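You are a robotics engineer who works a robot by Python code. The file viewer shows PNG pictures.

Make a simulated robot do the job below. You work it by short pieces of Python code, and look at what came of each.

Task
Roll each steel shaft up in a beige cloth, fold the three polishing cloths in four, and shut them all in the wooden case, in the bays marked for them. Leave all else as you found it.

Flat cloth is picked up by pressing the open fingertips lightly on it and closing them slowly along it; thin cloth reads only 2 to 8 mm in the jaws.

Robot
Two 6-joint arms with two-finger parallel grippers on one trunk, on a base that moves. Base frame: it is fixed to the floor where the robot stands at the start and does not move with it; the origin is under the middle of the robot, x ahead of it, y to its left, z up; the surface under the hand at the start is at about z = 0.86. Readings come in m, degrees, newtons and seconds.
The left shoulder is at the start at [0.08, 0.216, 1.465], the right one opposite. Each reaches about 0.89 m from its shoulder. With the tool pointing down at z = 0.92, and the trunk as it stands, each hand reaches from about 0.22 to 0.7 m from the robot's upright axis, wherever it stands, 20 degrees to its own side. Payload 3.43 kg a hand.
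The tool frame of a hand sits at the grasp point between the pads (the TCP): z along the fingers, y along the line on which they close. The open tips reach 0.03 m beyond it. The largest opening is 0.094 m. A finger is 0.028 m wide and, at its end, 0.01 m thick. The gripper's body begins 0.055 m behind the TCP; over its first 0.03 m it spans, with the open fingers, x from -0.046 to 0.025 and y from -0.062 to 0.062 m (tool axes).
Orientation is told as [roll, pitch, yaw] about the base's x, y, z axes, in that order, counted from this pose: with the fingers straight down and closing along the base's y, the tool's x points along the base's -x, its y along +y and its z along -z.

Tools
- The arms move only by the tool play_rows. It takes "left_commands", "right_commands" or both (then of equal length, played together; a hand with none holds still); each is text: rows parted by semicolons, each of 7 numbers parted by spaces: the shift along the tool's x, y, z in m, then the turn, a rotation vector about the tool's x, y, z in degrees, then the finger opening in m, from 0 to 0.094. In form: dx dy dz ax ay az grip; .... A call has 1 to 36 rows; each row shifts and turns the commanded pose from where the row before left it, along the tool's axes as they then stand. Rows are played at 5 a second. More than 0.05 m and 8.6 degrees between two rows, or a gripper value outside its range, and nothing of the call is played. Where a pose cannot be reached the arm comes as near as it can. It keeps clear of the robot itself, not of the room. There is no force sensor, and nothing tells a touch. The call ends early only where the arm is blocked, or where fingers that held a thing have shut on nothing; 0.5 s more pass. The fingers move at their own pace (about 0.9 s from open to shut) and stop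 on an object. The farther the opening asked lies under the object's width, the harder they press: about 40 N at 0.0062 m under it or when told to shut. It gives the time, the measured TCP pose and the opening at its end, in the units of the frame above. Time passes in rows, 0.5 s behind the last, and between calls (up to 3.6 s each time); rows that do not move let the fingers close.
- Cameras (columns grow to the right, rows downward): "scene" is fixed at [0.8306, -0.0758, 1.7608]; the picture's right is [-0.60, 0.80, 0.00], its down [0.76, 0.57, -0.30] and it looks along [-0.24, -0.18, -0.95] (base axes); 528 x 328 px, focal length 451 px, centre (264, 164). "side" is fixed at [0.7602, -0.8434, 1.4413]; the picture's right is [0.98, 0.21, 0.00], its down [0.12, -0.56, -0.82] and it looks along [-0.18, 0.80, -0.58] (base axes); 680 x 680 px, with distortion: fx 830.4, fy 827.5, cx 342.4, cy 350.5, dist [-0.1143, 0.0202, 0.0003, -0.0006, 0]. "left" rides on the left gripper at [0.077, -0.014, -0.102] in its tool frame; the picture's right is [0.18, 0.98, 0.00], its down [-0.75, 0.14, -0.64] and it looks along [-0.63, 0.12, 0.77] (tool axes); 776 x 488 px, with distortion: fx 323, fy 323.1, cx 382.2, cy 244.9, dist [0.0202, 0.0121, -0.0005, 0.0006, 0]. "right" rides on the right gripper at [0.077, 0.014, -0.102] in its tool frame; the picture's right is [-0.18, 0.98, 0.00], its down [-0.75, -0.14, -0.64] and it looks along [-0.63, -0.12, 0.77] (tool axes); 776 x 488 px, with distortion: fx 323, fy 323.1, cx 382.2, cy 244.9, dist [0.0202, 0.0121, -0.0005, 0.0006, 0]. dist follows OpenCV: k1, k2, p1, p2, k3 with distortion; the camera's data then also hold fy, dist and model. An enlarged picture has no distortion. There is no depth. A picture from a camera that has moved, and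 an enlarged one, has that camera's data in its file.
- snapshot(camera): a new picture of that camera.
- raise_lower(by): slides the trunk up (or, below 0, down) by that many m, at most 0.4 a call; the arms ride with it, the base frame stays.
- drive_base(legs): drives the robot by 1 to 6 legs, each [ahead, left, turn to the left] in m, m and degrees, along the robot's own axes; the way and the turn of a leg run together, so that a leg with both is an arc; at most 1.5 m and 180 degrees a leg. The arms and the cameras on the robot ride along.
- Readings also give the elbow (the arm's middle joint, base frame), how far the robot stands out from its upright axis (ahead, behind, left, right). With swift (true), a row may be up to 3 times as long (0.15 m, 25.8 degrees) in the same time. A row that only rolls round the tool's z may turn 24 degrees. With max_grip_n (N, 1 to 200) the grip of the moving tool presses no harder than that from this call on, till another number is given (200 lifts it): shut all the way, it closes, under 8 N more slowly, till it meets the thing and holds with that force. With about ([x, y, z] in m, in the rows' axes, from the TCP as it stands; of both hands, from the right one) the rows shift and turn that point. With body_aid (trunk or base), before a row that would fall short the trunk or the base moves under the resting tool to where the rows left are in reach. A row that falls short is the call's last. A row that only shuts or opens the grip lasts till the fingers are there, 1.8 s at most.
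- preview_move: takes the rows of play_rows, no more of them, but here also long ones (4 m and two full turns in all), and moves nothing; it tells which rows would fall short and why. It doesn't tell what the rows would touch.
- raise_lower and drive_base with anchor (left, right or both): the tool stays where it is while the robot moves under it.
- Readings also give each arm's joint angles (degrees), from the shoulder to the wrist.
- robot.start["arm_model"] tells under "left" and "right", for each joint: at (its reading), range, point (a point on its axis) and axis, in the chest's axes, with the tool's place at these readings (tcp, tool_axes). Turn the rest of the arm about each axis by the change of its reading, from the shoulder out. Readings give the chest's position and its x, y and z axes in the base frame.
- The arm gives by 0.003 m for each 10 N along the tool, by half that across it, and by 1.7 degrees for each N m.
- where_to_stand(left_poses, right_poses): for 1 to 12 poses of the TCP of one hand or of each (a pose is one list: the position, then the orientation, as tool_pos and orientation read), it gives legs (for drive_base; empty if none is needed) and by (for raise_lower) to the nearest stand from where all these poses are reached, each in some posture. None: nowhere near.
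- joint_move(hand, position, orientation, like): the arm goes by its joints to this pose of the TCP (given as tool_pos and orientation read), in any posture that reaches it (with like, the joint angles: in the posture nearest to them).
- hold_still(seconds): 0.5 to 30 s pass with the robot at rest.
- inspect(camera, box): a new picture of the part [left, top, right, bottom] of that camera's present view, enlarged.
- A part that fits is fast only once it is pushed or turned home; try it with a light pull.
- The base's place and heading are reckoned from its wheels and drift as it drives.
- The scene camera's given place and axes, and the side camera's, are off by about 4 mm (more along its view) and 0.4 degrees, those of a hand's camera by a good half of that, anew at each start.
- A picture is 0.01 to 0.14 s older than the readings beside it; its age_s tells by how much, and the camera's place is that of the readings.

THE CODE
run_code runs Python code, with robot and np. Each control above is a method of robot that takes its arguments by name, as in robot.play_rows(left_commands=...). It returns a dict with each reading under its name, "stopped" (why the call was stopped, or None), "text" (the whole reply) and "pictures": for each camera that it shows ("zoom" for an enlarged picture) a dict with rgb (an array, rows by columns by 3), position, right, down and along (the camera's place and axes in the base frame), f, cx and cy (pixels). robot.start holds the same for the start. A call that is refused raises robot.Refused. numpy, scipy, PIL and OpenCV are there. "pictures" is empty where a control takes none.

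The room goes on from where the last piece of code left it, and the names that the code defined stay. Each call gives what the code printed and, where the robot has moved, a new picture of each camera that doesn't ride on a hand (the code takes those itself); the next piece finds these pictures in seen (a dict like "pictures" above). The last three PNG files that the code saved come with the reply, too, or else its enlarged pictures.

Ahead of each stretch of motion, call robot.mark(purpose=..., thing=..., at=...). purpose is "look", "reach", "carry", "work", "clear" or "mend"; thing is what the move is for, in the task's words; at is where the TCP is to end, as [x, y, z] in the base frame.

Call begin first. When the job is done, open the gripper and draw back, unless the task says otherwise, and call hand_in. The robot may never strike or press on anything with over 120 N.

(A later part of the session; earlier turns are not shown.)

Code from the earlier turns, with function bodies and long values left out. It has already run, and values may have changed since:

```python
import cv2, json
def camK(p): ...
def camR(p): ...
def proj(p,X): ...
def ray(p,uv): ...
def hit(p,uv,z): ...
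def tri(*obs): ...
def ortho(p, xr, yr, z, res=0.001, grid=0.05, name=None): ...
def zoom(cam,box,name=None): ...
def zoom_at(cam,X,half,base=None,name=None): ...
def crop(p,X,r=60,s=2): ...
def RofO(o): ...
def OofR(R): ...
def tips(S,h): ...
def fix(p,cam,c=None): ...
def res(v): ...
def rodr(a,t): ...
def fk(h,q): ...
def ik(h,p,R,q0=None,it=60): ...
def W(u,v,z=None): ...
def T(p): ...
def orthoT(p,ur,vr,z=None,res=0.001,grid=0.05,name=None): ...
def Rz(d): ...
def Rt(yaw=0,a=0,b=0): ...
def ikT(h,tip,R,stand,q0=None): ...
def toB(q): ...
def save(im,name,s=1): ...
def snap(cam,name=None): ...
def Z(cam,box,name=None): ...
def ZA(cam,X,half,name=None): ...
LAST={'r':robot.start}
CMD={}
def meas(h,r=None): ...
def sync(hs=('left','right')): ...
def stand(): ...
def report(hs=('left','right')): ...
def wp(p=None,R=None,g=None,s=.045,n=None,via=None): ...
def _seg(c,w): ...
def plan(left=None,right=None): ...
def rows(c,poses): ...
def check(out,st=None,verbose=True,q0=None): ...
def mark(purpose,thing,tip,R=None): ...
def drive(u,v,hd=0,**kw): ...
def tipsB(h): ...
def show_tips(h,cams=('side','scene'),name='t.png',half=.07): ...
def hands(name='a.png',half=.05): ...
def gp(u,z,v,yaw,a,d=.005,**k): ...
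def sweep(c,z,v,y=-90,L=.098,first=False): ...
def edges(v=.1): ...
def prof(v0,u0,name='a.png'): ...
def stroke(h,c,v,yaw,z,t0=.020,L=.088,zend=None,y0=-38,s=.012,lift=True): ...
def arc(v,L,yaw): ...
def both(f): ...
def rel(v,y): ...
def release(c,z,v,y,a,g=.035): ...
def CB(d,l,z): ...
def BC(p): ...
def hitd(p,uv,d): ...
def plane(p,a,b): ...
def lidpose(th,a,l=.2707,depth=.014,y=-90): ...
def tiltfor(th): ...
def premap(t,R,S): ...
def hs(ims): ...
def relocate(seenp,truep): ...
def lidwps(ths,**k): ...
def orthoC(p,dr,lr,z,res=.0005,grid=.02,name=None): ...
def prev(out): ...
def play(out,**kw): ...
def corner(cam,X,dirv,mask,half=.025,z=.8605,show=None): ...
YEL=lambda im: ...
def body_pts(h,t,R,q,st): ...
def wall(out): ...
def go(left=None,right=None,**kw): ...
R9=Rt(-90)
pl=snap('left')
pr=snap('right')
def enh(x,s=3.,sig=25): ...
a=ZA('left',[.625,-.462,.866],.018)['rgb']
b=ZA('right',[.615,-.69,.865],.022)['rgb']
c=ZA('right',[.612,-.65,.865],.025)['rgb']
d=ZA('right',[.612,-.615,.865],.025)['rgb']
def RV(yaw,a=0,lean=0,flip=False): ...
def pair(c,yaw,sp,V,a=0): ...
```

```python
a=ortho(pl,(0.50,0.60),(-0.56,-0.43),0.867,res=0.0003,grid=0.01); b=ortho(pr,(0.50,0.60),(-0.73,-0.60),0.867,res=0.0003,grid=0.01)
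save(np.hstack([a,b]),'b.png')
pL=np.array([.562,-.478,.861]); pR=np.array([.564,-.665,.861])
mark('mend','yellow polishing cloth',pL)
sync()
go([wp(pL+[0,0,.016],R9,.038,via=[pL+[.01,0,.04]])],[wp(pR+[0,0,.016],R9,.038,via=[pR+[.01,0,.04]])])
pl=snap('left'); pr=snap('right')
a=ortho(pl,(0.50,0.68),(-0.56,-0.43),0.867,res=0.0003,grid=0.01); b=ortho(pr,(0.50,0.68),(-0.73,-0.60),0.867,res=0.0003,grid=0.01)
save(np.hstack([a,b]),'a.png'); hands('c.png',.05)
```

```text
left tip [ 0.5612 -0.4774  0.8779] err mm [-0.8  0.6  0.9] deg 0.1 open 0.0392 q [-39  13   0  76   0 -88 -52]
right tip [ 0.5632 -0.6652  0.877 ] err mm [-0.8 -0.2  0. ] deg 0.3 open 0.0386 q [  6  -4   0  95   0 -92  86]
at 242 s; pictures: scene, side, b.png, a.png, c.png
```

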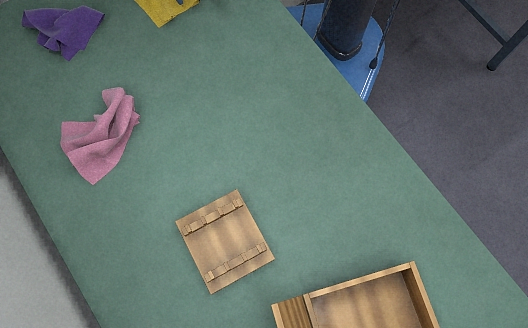

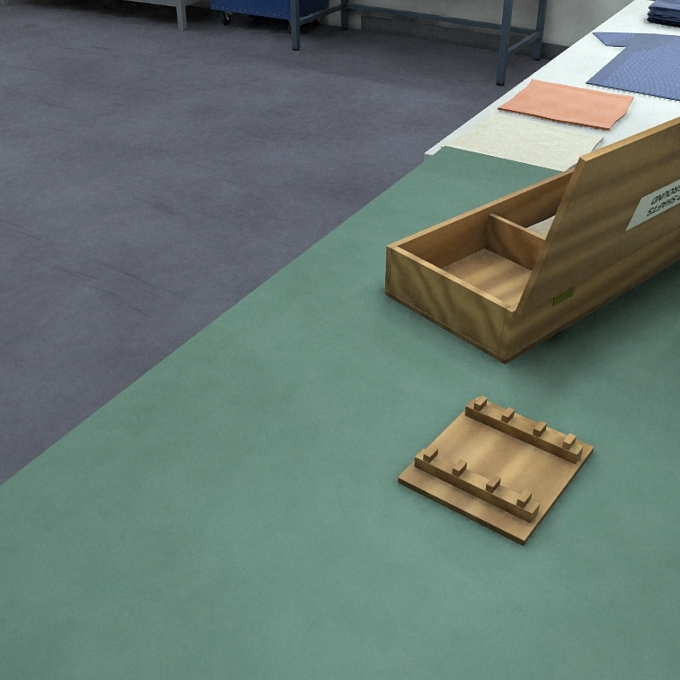

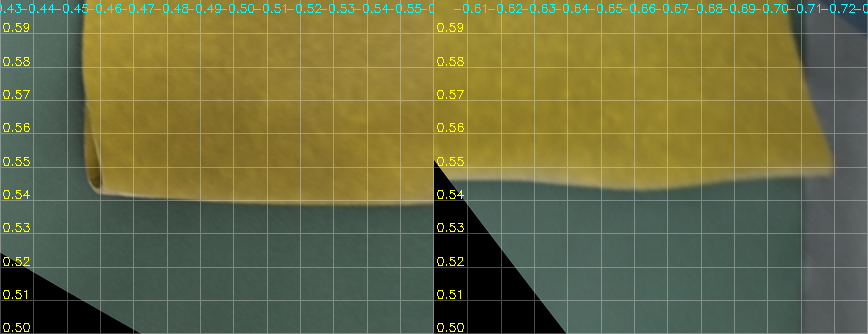

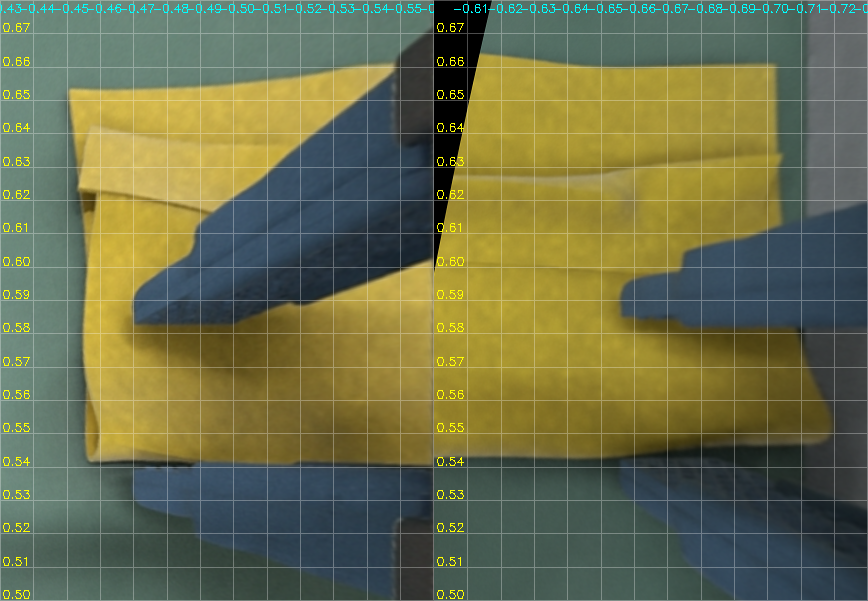

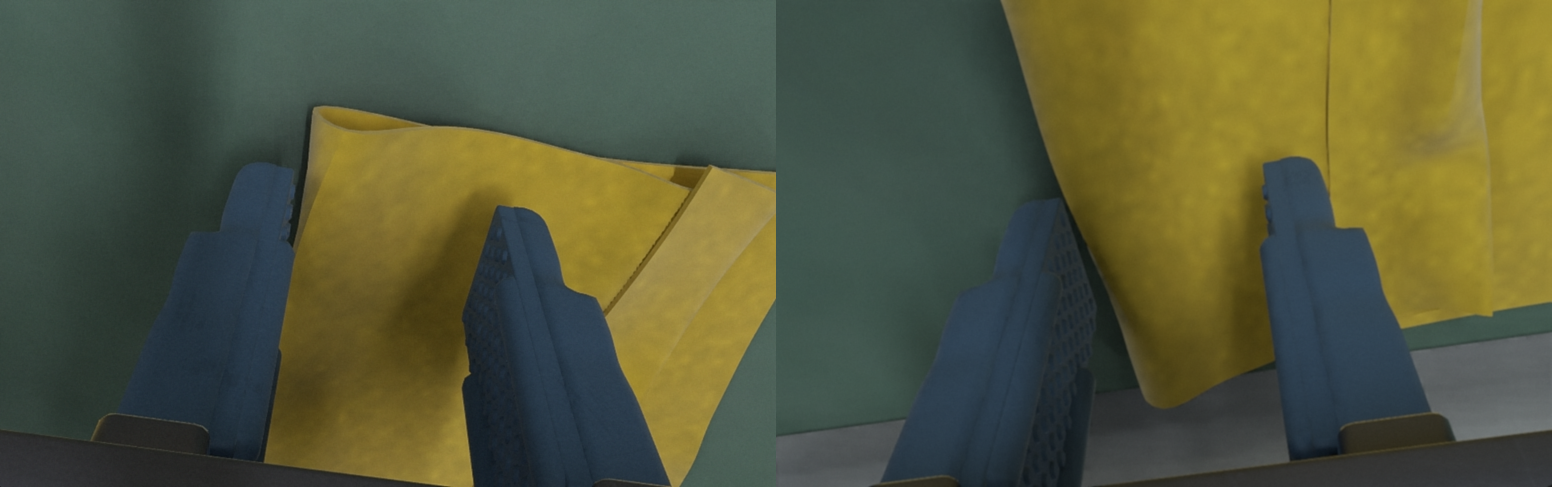

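```python
pL=np.array([.5585,-.477,.8612]); pR=np.array([.5615,-.666,.8612])
sync()
go([wp(pL+[0,0,.008],R9,.038),wp(pL,n=1),wp(g=0.,n=7),wp(n=2)],[wp(pR+[0,0,.008],R9,.038),wp(pR,n=1),wp(g=0.,n=7),wp(n=2)])
hands('c.png',.04)
pl=snap('left'); pr=snap('right')
save(np.hstack([pl['rgb'],pr['rgb']]),'b.png')
```

```text
left tip [ 0.5593 -0.4786  0.8631] err mm [ 0.8 -1.6  1.9] deg 0.6 open 0.0029 q [-40  13   0  73   0 -85 -52]
right tip [ 0.5618 -0.6651  0.8625] err mm [0.3 0.9 1.3] deg 0.2 open 0.0032 q [  5  -4   0  93   0 -89  86]
at 248 s; pictures: scene, side, c.png, b.png
```

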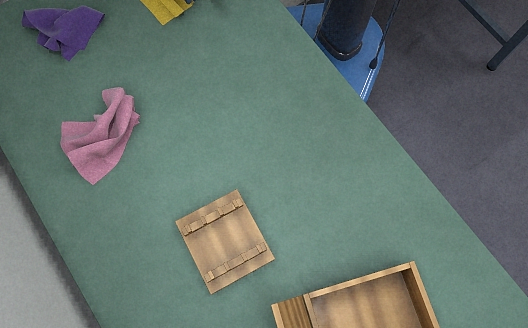

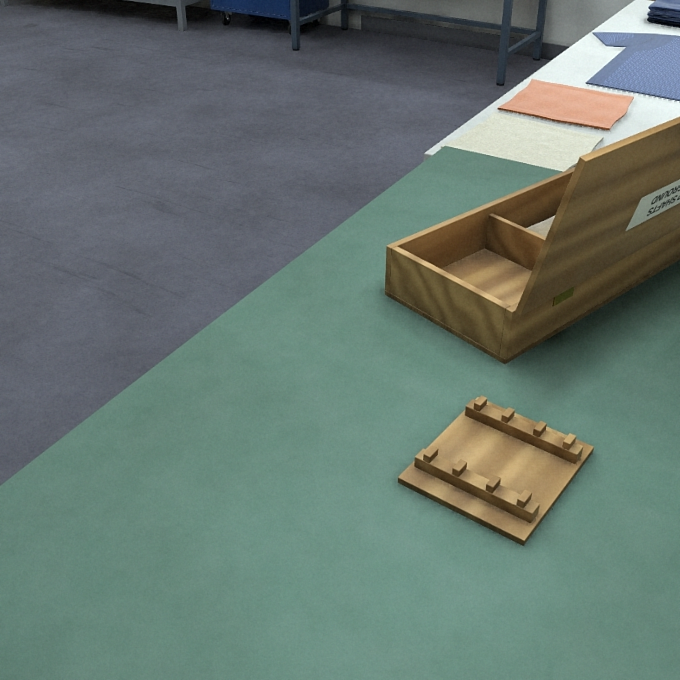

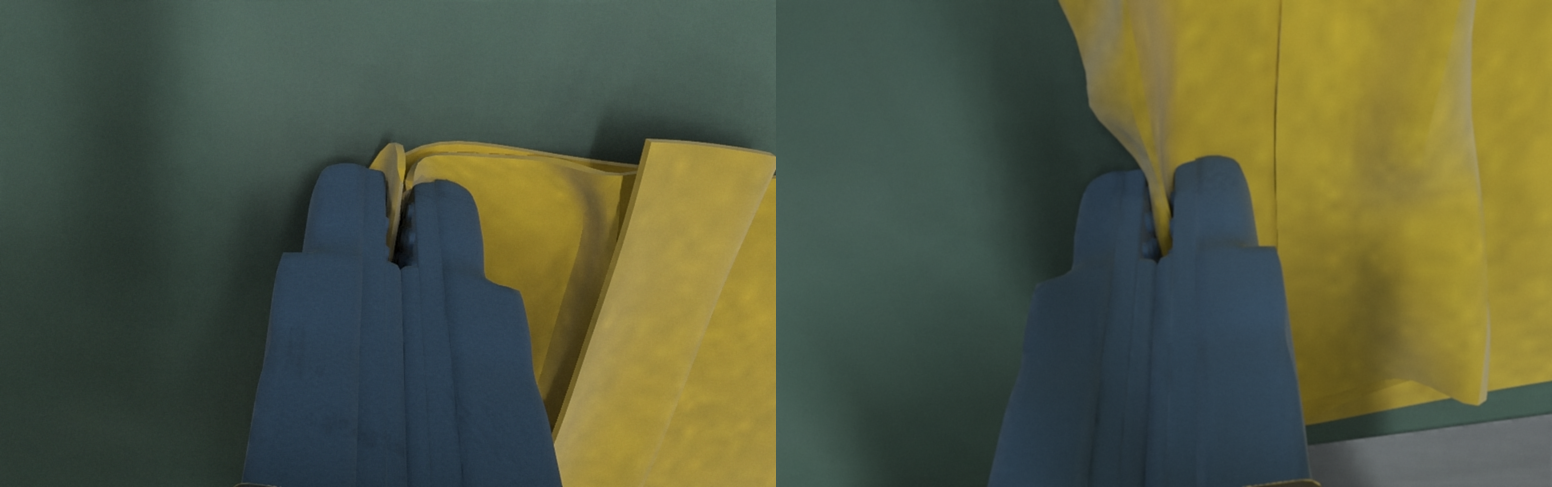

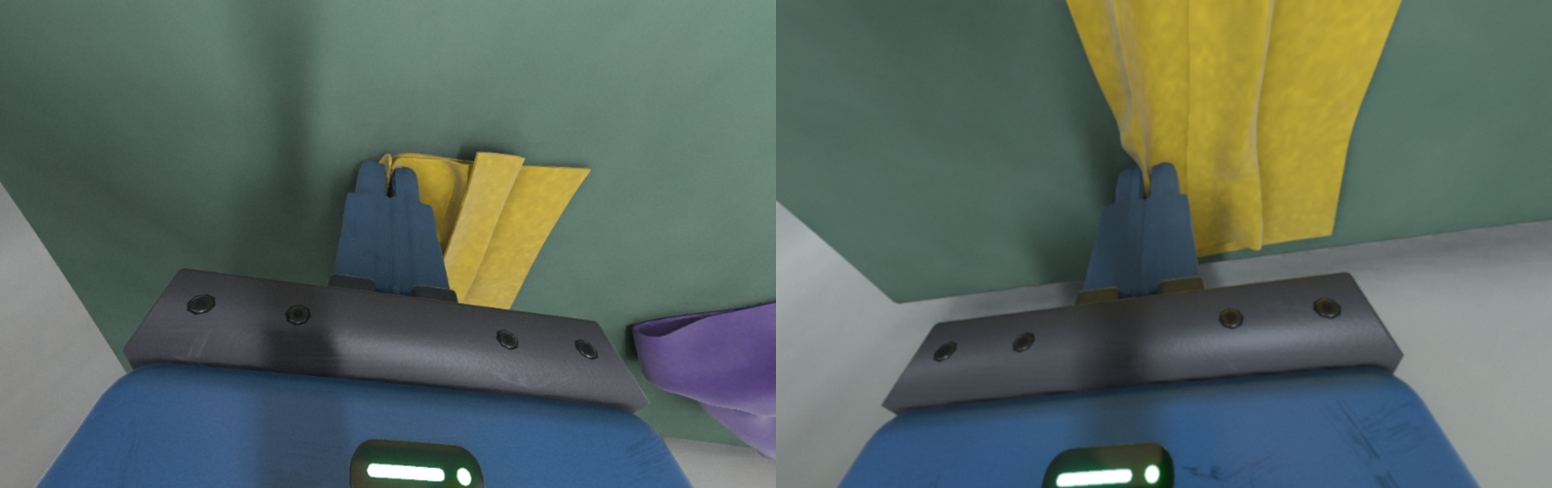

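```python
ps=snap('scene')
a=ortho(pl,(0.52,0.68),(-0.56,-0.43),0.8635,res=0.0003,grid=0.01); b=ortho(pr,(0.52,0.68),(-0.73,-0.60),0.8635,res=0.0003,grid=0.01);c=ortho(ps,(0.52,0.68),(-0.56,-0.43),0.8635,res=0.0003,grid=0.01)
save(np.hstack([a,b,c]),'a.png')
a=ZA('left',[.565,-.458,.866],.015)['rgb']; b=ZA('right',[.56,-.645,.868],.02)['rgb']
save(np.hstack([enh(a,1.8),enh(b,1.8)]),'b.png')
```

```text
at 248 s; pictures: a.png, b.png
```

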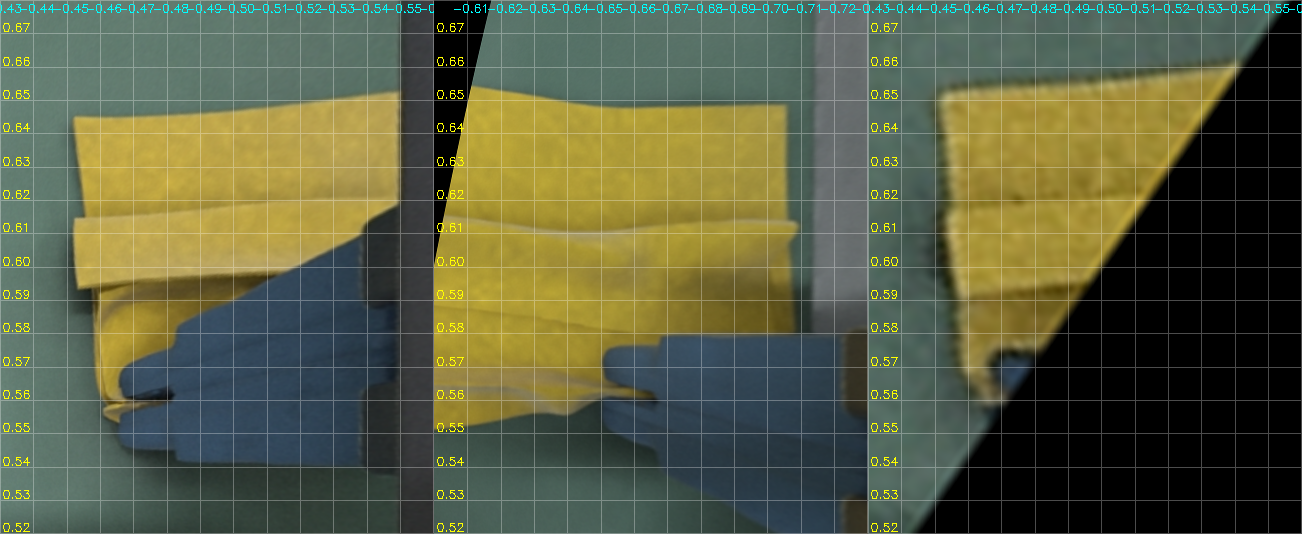

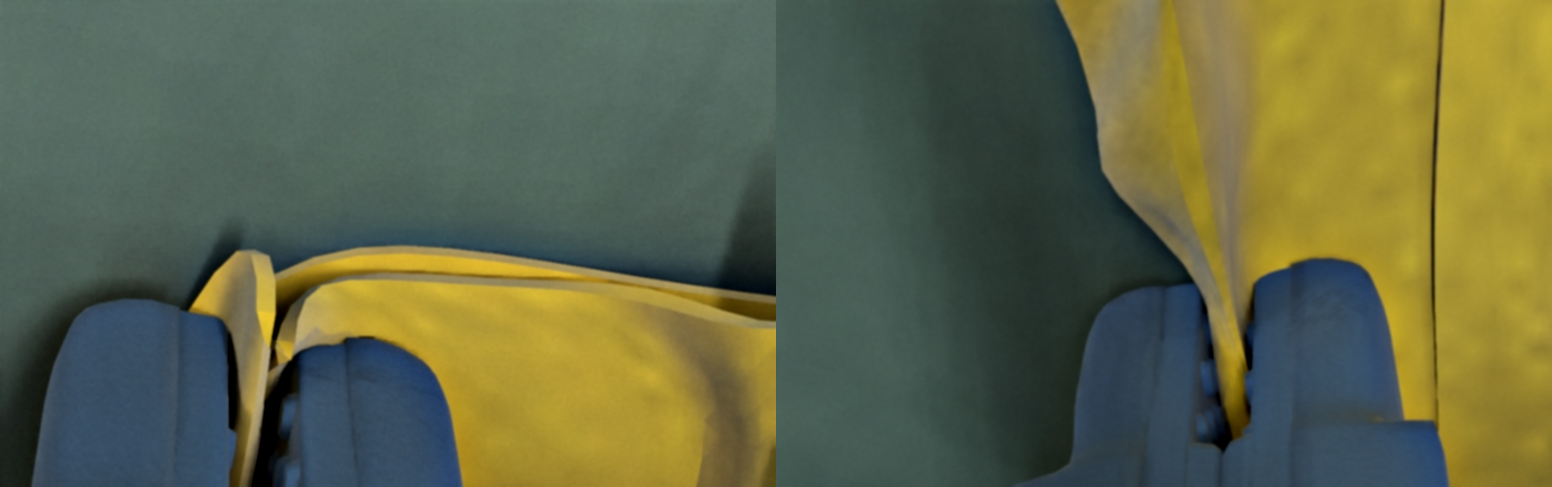

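```python
sp=np.linalg.norm(CMD['left'][0]-CMD['right'][0]); print(sp)
def pr2(c,yaw,sp,a=0):
    c=np.array(c,float); e=Rz(yaw)@np.array([0,1.,0]); R=Rz(yaw)@Rt(-90,a)
    return wp(c+e*sp/2,R,s=.035),wp(c-e*sp/2,R,s=.035)
def pairpath(seq,sp):
    L=[];Rr=[]
    for s in seq:
        a,b=pr2(s[0],s[1],sp,s[2] if len(s)>2 else 0); L.append(a); Rr.append(b)
    return L,Rr
f=np.array([.5,.866,0]); F=np.array([.547,-.3465,.865])
st=F+.12*f; st[2]=.975
seq=[([.563,-.571,.89],1),([.575,-.565,.922],1),([.588,-.553,.955],3),([.595,-.53,.978],8)]
for k in range(1,8):
    w=k/7; seq.append((np.array([.595,-.53,.98])*(1-w)+st*w+np.array([0,0,.005]),8+52*w))
L,Rr=pairpath(seq,sp)
out=plan(L,Rr); print(wall(out)); check(out)
L2,R2=pairpath([(F+.03*f+[0,0,.008],60),(F,60)],sp)
check(plan(L+L2,Rr+R2))
mark('mend','yellow polishing cloth',L[-1]['p'])
go(L,Rr)
pl=snap('left'); pr=snap('right')
save(np.hstack([pl['rgb'],pr['rgb']]),'b.png')
save(np.hstack([ZA('side',st-[0,0,.05],.12)['rgb'],cv2.resize(ZA('scene',st-[0,0,.05],.12)['rgb'],(1094,680))]),'a.png')
```

```text
0.18902380802428043
(np.float64(-0.7314905033685745), np.float64(0.748686878408634))
left 20 rows; short: [] max joint step 5 elbow min 78.0 wrist -110.0 -91.0
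right 20 rows; short: [] max joint step 8 elbow min 51.0 wrist -109.0 -91.0
left 25 rows; short: [] max joint step 6 elbow min 78.0 wrist -110.0 -89.0
right 25 rows; short: [] max joint step 8 elbow min 51.0 wrist -109.0 -81.0
left tip [ 0.5261 -0.1965  0.9788] err mm [ 1.  -1.2 -1.2] deg 0.4 open 0.0028 q [   1   -7    0  117    0 -110  -33]
right tip [ 0.6878 -0.289   0.9781] err mm [-1.1  0.8 -1.9] deg 0.3 open 0.0029 q [-36  40   0  51   0 -90  68]
at 254 s; pictures: scene, side, b.png, a.png
```

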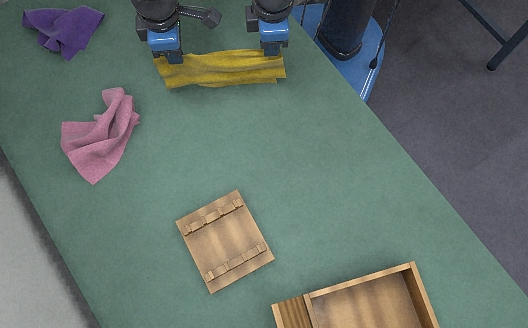

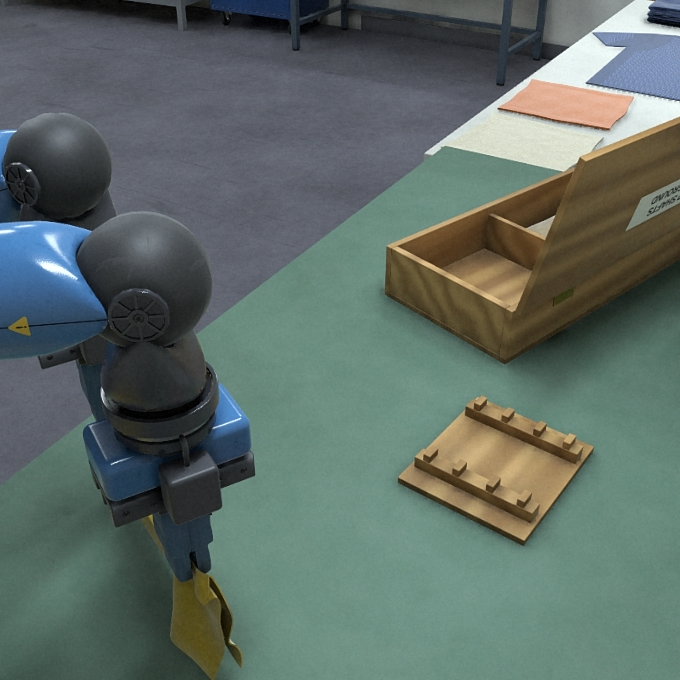

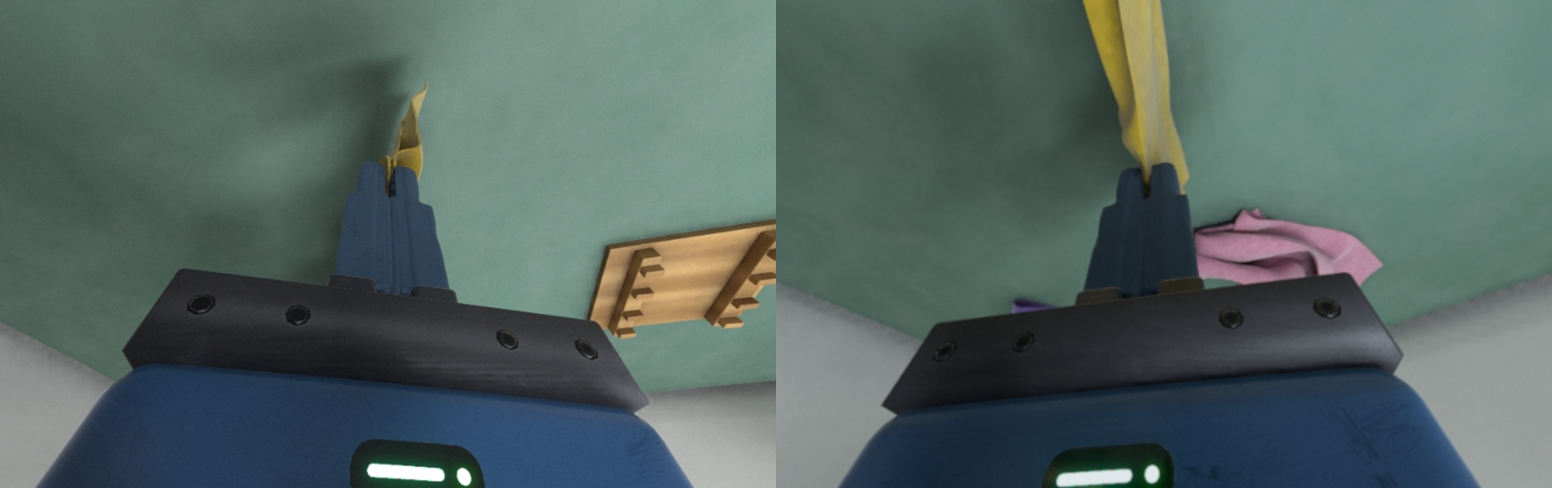

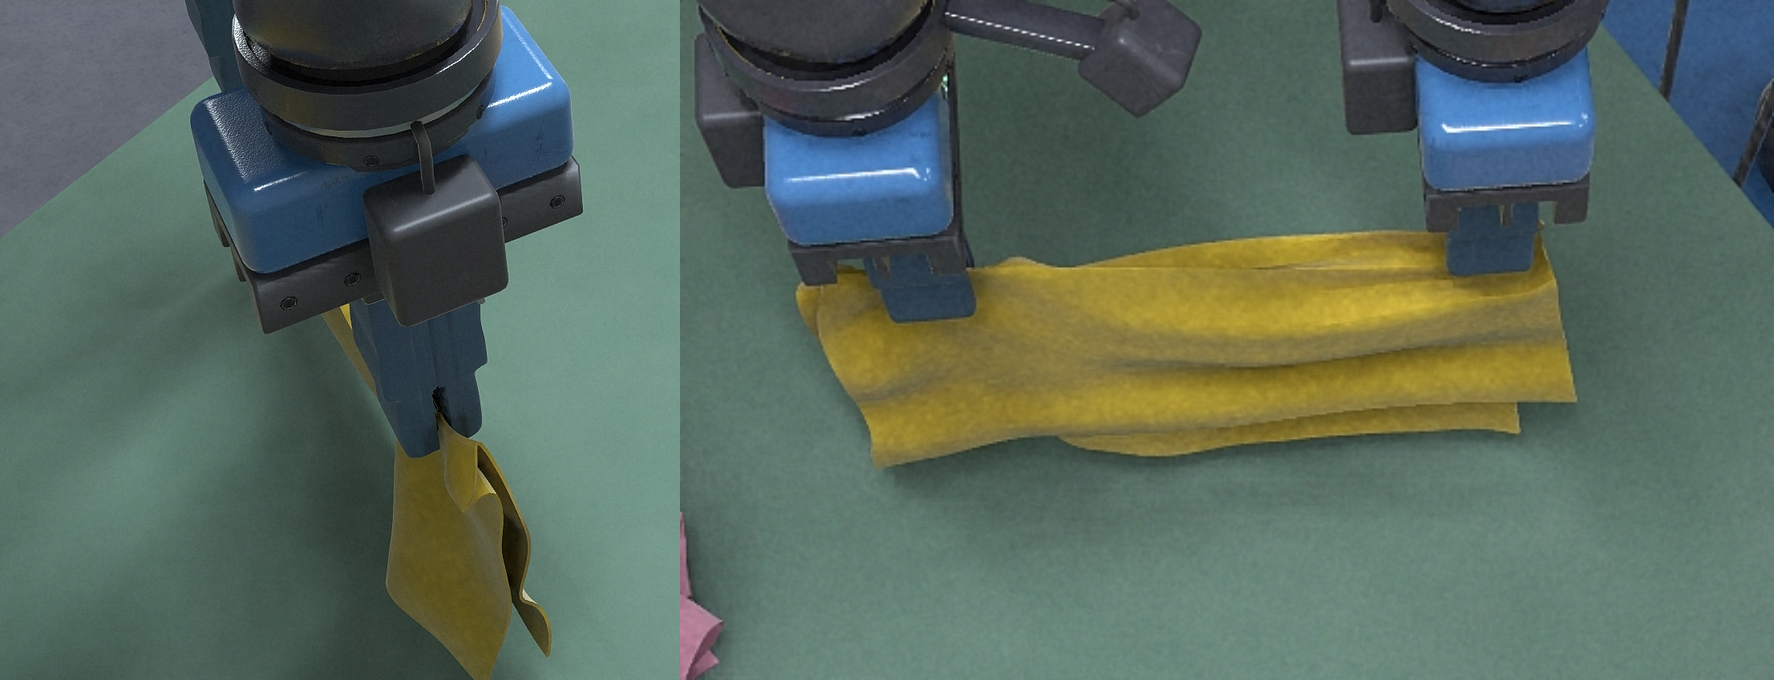

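```python
def zf(p,z): p=np.array(p,float); p[2]=z; return p
seq=[(zf(F+.11*f,.958),60),(zf(F+.085*f,.934),60),(zf(F+.06*f,.910),60),(zf(F+.035*f,.888),60),(zf(F+.012*f,.872),60),(zf(F-.006*f,.865),60)]
L,Rr=pairpath(seq,sp)
mark('mend','yellow polishing cloth',L[-1]['p'])
go(L,Rr)
pl=snap('left'); pr=snap('right')
save(np.hstack([pl['rgb'],pr['rgb']]),'b.png'); hands('c.png',.04)
save(cv2.resize(ZA('scene',F+.03*f,.12)['rgb'],(1094,680)),'a.png')
```

```text
left tip [ 0.4626 -0.3052  0.8649] err mm [ 0.4 -0.8 -0.1] deg 0.1 open 0.0029 q [-22 -15   0 103   0 -88  -9]
right tip [ 0.6244 -0.3985  0.8641] err mm [-1.4  0.4 -0.9] deg 0.2 open 0.0031 q [-30  19   0  64   0 -83  62]
at 256 s; pictures: scene, side, b.png, c.png, a.png
```

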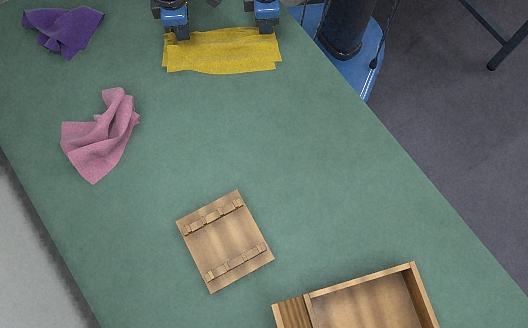

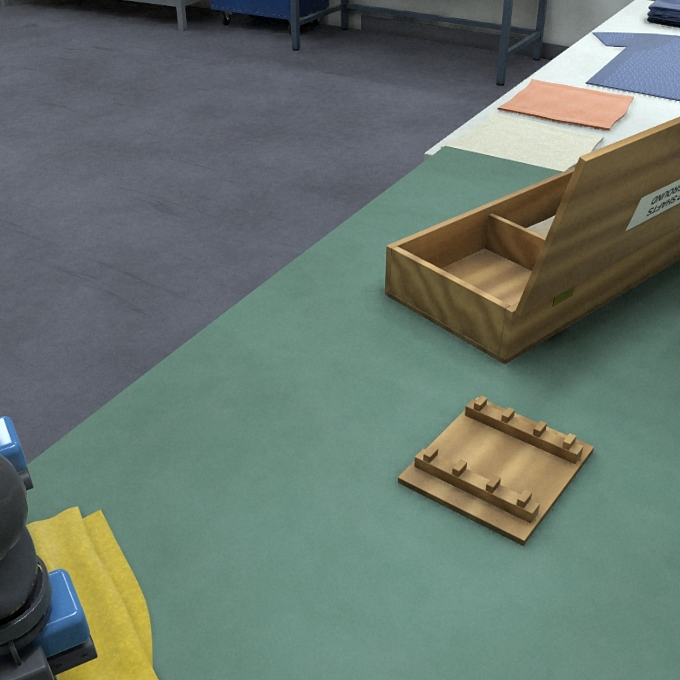

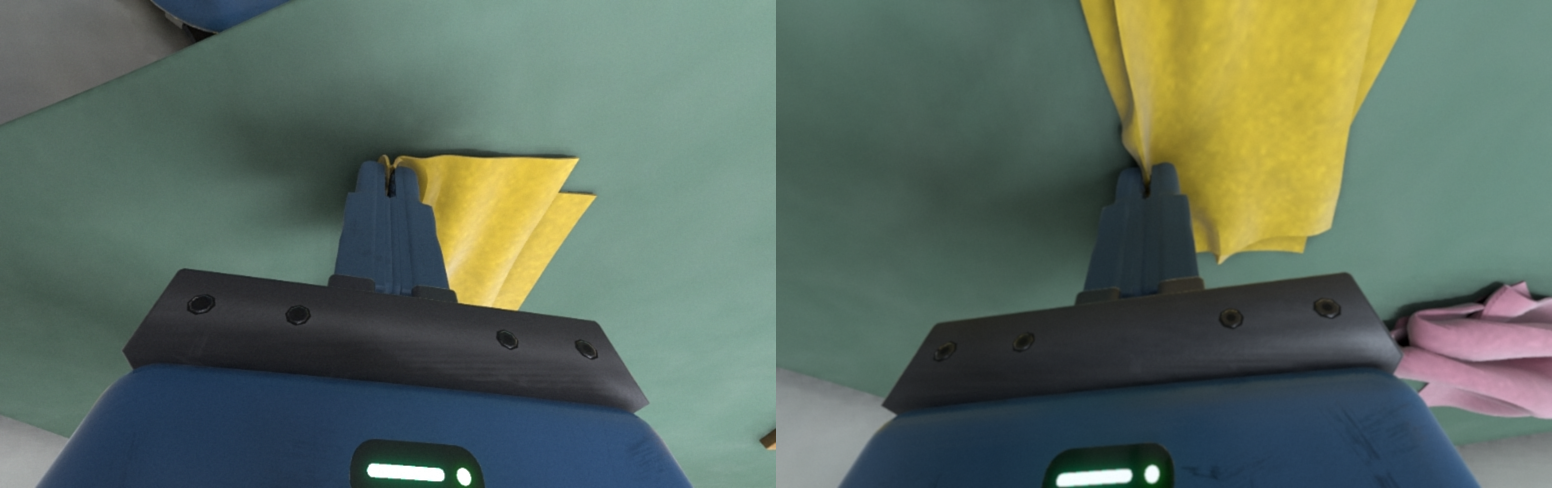

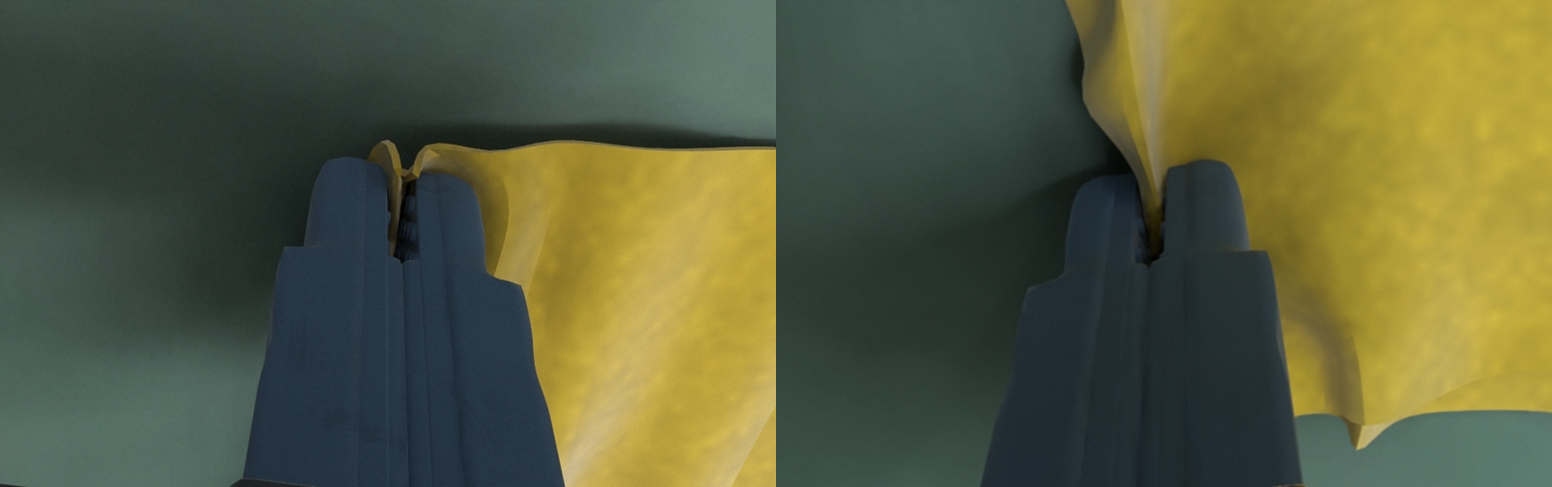

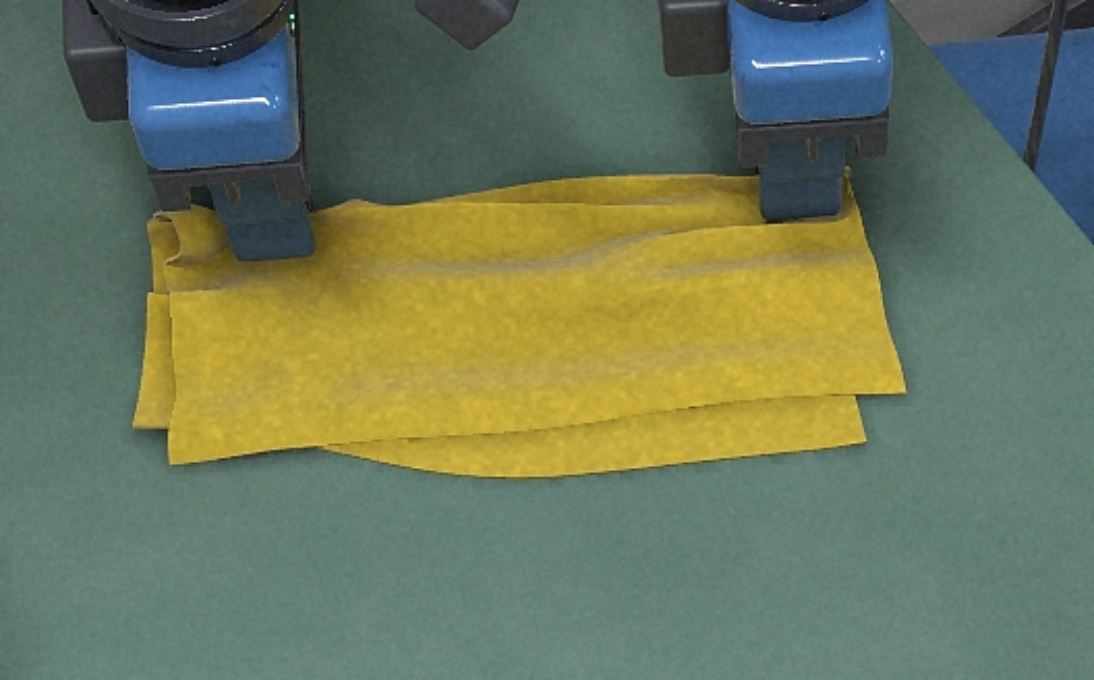

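```python
l0,r0=CMD['left'][0].copy(),CMD['right'][0].copy()
mark('clear','yellow polishing cloth',zf(l0-.02*f,.89))
go([wp(zf(l0,.863),g=.008,n=1),wp(zf(l0-.02*f,.863),g=.05,n=4),wp(n=1),wp(zf(l0-.02*f,.895),s=.02)],[wp(zf(r0,.8635),g=.008,n=1),wp(zf(r0-.02*f,.8635),g=.05,n=4),wp(n=1),wp(zf(r0-.02*f,.895),s=.02)])
pl=snap('left'); pr=snap('right')
save(np.hstack([pl['rgb'],pr['rgb']]),'b.png'); hands('c.png',.05)
save(cv2.resize(ZA('scene',F+.03*f,.12)['rgb'],(1094,680)),'a.png')
```

```text
left tip [ 0.4525 -0.3222  0.8945] err mm [ 0.3 -0.5 -0.5] deg 0.1 open 0.0496 q [-27 -16   0 109   0 -94  -5]
right tip [ 0.6153 -0.416   0.8935] err mm [-0.5  0.3 -1.5] deg 0.5 open 0.0504 q [-29  15   0  76   0 -91  61]
at 258 s; pictures: scene, side, b.png, c.png, a.png
```

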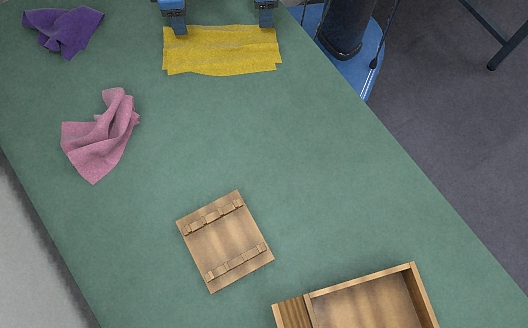

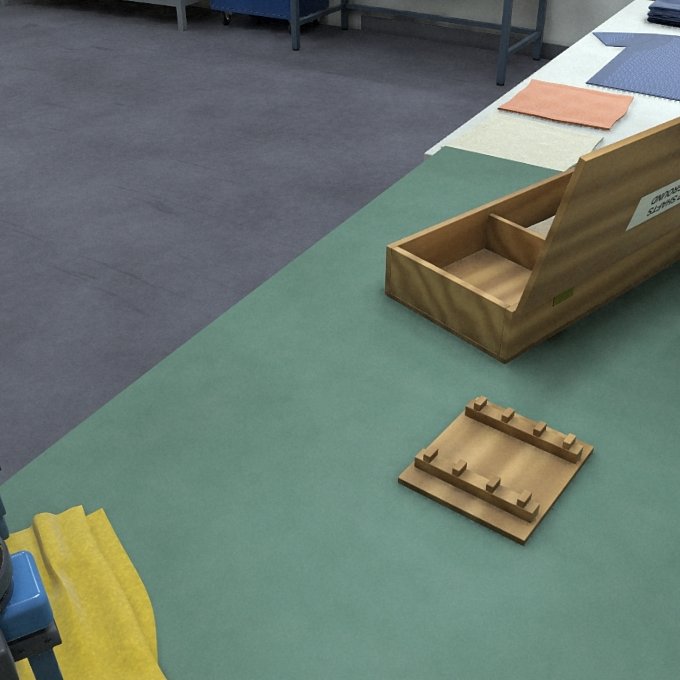

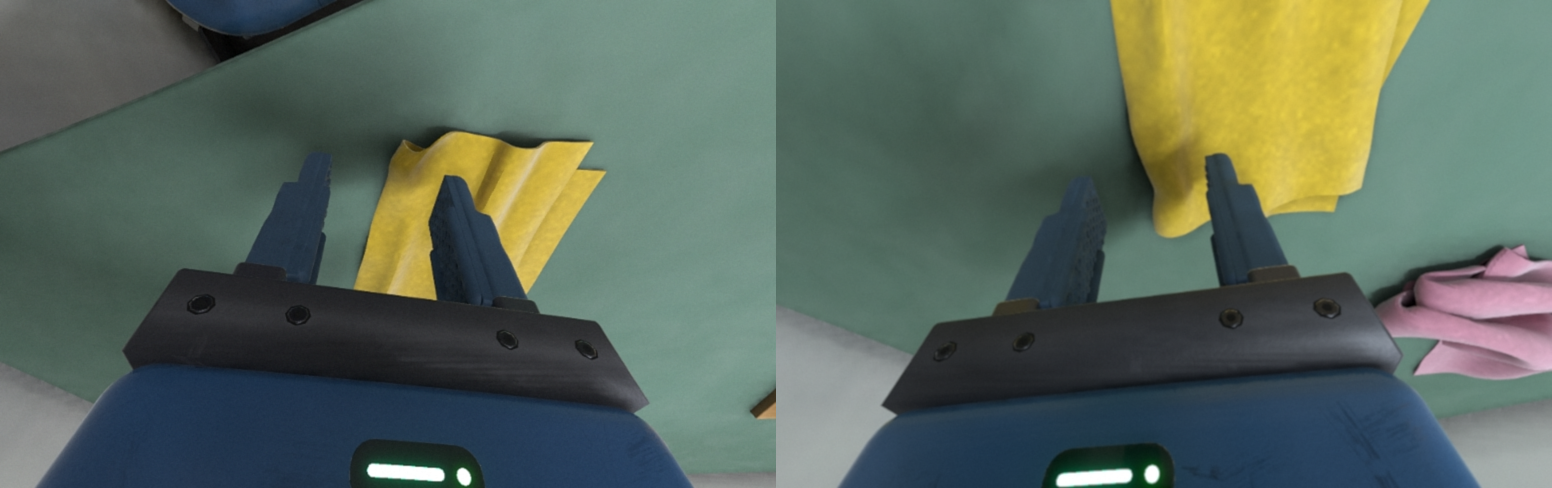

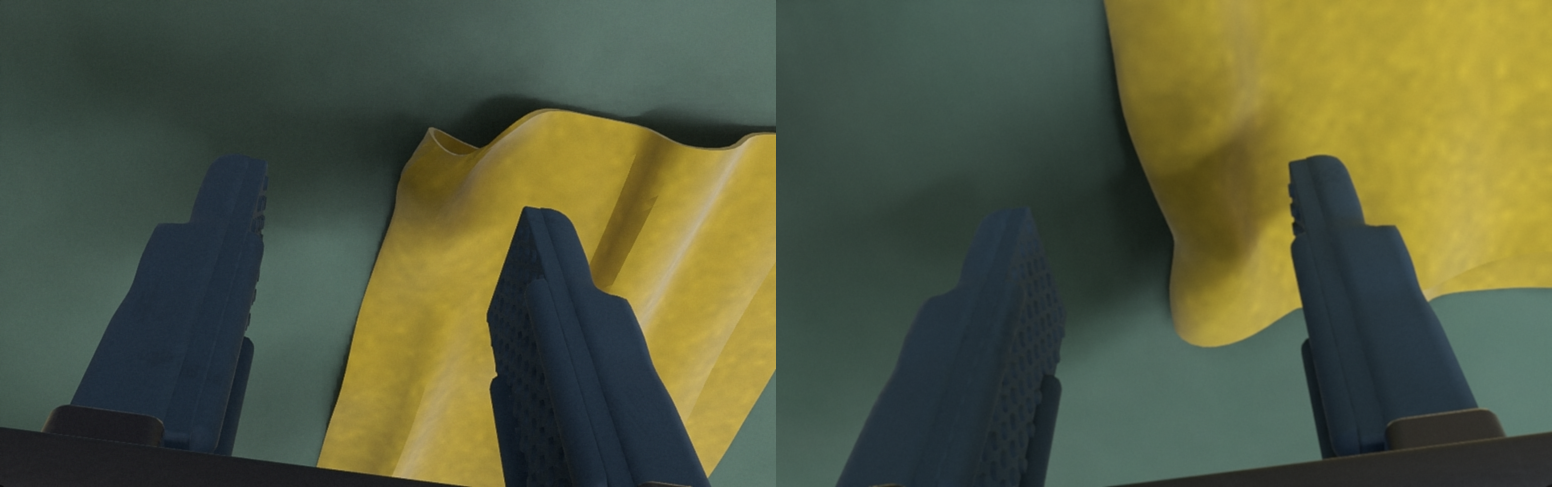

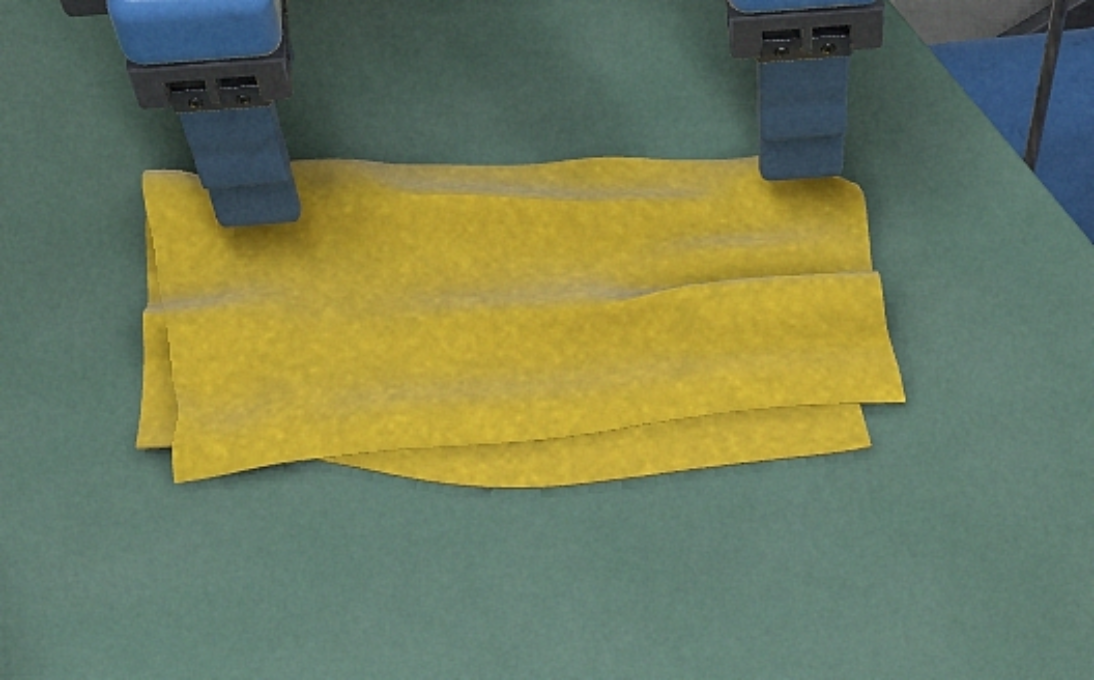

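```python
def orthoR(p,c,yaw,hx,hy,z,res=.0004,grid=.02):
    "picture up = Rz(yaw)*u, left = Rz(yaw)*v, centred on c; labels are offsets"
    xs=np.arange(hx,-hx,-res); ys=np.arange(hy,-hy,-res); Y,X=np.meshgrid(ys,xs)
    P=np.stack([X.ravel(),Y.ravel(),np.zeros(X.size)],1)@Rz(yaw).T+np.array([c[0],c[1],z])
    uv=proj(p,P).astype(np.float32)
    im=np.ascontiguousarray(cv2.remap(p['rgb'],uv[:,0].reshape(X.shape),uv[:,1].reshape(X.shape),cv2.INTER_CUBIC)); ov=im.copy()
    gx=np.arange(-np.floor(hx/grid)*grid,hx,grid); gy=np.arange(-np.floor(hy/grid)*grid,hy,grid)
    for x in gx: r=int(round((hx-x)/res)); cv2.line(ov,(0,r),(im.shape[1],r),(255,255,255) if abs(x)>1e-6 else (255,0,0),1)
    for y in gy: k=int(round((hy-y)/res)); cv2.line(ov,(k,0),(k,im.shape[0]),(255,255,255) if abs(y)>1e-6 else (255,0,0),1)
    im=cv2.addWeighted(ov,.3,im,.7,0)
    for x in gx: cv2.putText(im,f'{x*100:.0f}',(2,int(round((hx-x)/res))-2),0,.4,(255,255,255),1)
    for y in gy: cv2.putText(im,f'{y*100:.0f}',(int(round((hy-y)/res))-6,12),0,.4,(0,255,255),1)
    return im
def PF(c,yaw,x,y,z): return np.array([c[0],c[1],0])+Rz(yaw)@np.array([x,y,0])+[0,0,z]
zs=ZA('scene',F+.03*f,.14); pd=snap('side')
c0=(.57,-.33)
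save(np.hstack([orthoR(p,c0,-30,.16,.09,.863) for p in(zs,pd,pl,pr)]),'a.png')
```

```text
at 258 s; pictures: a.png
```

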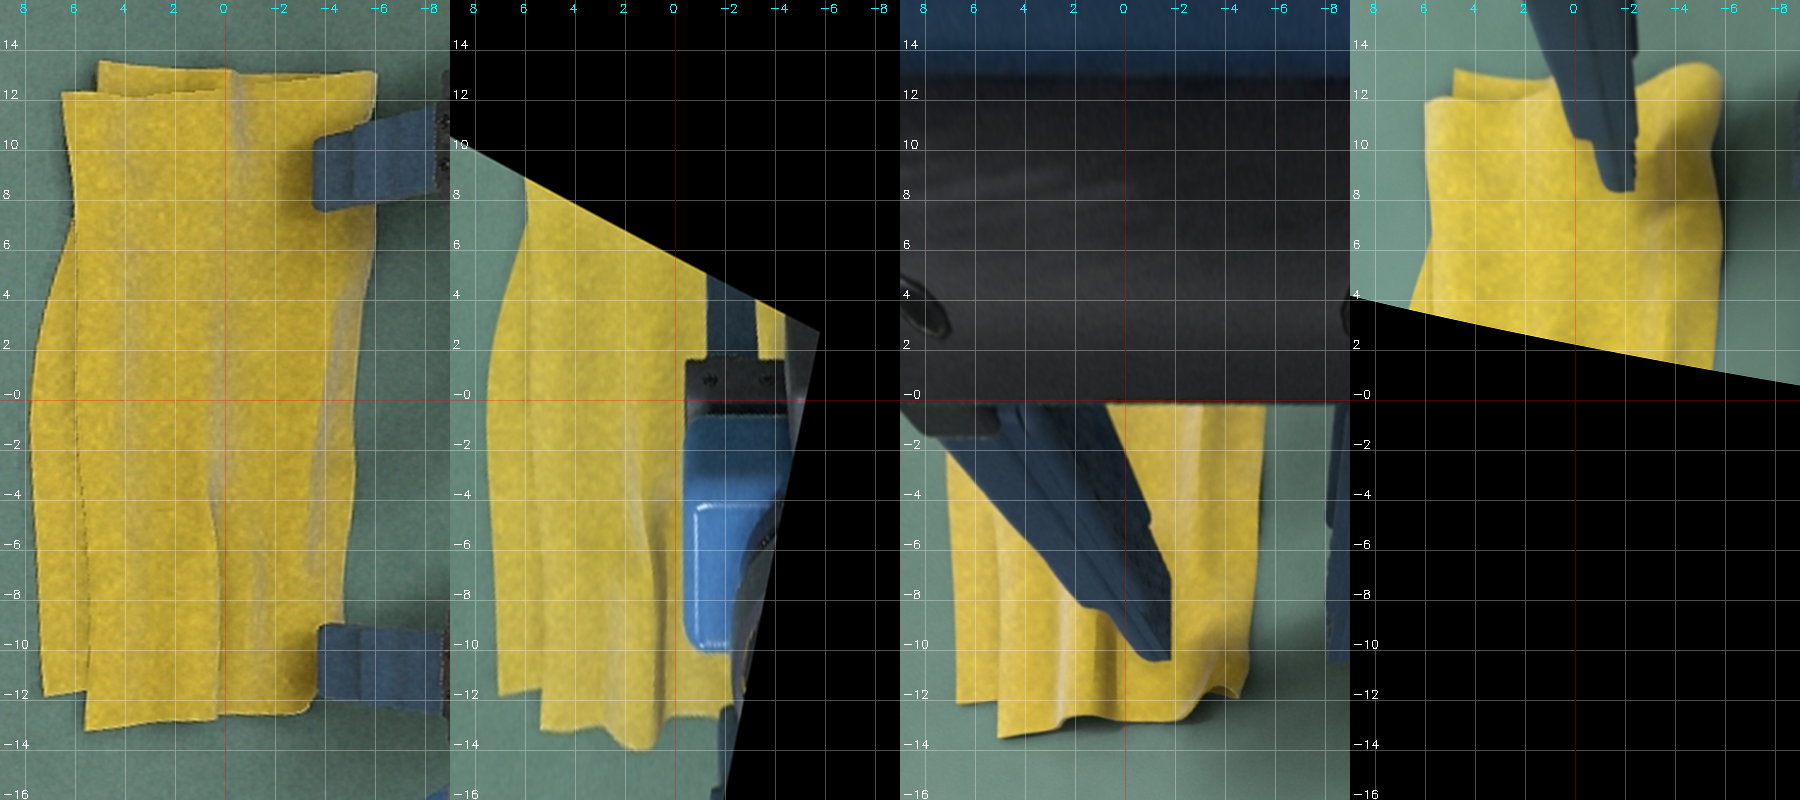

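```python
def handcloud(h):
    P=[]
    def box(x,y,z,n=(3,7,4)):
        for a in np.linspace(*x,n[0]):
            for b in np.linspace(*y,n[1]):
                for c in np.linspace(*z,n[2]): P.append((a,b,c,0.002))
    box((-.025,.025),(-.062,.062),(-.125,-.055),(4,11,7)); box((-.046,-.03),(-.02,.02),(-.115,-.055),(2,5,7))
    box((-.014,.014),(-.045,.045),(-.055,.03),(3,7,7))
    for z in np.linspace(-.125,-.215,7): P.append((0,0,z,.046))
    s=-1 if h=='left' else 1
    P.append((.088,s*.014,-.11,.027))
    for x in np.linspace(.03,.08,5): P.append((x,0,-.125,.012))
    return np.array(P)
HC={h:handcloud(h) for h in('left','right')}
def clouds(out,st=None,q0=None):
    st=st or stand(); res={}
    for h,ps in out.items():
        q=np.array(LAST['r'][h+'_joint angles'] if q0 is None else q0[h],float); res[h]=[]
        for t,R,g in ps:
            q,e=ikT(h,t,R,st,q); bp=body_pts(h,t,R,q,st)
            C=HC[h]; X=C[:,:3].copy(); fing=X[:,2]>-.0549; X[fing,1]*=(g/2+.012)/.045
            W=np.c_[t-R[:,2]*.03+X@R.T,C[:,3]]
            fa=np.array([np.r_[bp[1][0]*(1-w)+bp[0][0]*w,.05+.012*w] for w in np.linspace(0,1,9)])
            res[h].append(np.vstack([W,fa]))
    return res
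from scipy.spatial.distance import cdist
def gap(out,st=None,q0=None):
    o={h:out.get(h,[CMD[h]]*len(next(iter(out.values())))) for h in('left','right')}
    c=clouds(o,st,q0)
    return np.array([(cdist(a[:,:3],b[:,:3])-a[:,3:4]-b[:,3][None]).min() for a,b in zip(c['left'],c['right'])]).round(3)
sync()
RL2=RV(-30,0,-8); RR2=RV(-30,0,8,True)
tL=PF(c0,-30,.002,.052,.8615); tR=PF(c0,-30,.002,-.037,.8623)
L=[wp(PF(c0,-30,.002,.058,.886),RL2,.052,via=[PF(c0,-30,-.08,.08,.92),PF(c0,-30,.0,.10,.91)])]
Rr=[wp(PF(c0,-30,.002,-.043,.886),RR2,.052,via=[PF(c0,-30,.09,-.10,.92),PF(c0,-30,.01,-.09,.91)])]
out=plan(L+[wp(tL)],Rr+[wp(tR)]); print(gap(out)); check(out); print(wall(out))
```

```text
[0.023 0.033 0.057 0.062 0.062 0.059 0.055 0.059 0.063 0.048 0.03  0.018]
left 12 rows; short: [] max joint step 13 elbow min 79.0 wrist -98.0 -90.0
right 12 rows; short: [] max joint step 9 elbow min 80.0 wrist -93.0 -79.0
(np.float64(-0.6807443886891009), np.float64(0.6871639683875979))
at 258 s; pictures: none, as the robot has not moved
```

```python
mark('reach','yellow polishing cloth',tL,RL2)
go(L,Rr); sync()
pl=snap('left'); pr=snap('right')
save(np.hstack([pl['rgb'],pr['rgb']]),'b.png')
zs=ZA('scene',[.57,-.33,.9],.14)
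save(np.hstack([orthoR(p,c0,-30,.16,.09,.863) for p in(zs,pl,pr)]),'a.png')
save(ZA('side',[.57,-.33,1.02],.14)['rgb'],'c.png')
```

```text
left tip [ 0.6008 -0.281   0.8852] err mm [ 0.1 -0.2 -0.8] deg 0.4 open 0.0526 q [  -7    7    0   84    8  -94 -114]
right tip [ 0.5497 -0.3689  0.8867] err mm [-0.5 -0.7  0.7] deg 0.4 open 0.0504 q [-38   5   0  86   3 -84 -21]
at 261 s; pictures: scene, side, b.png, a.png, c.png
```

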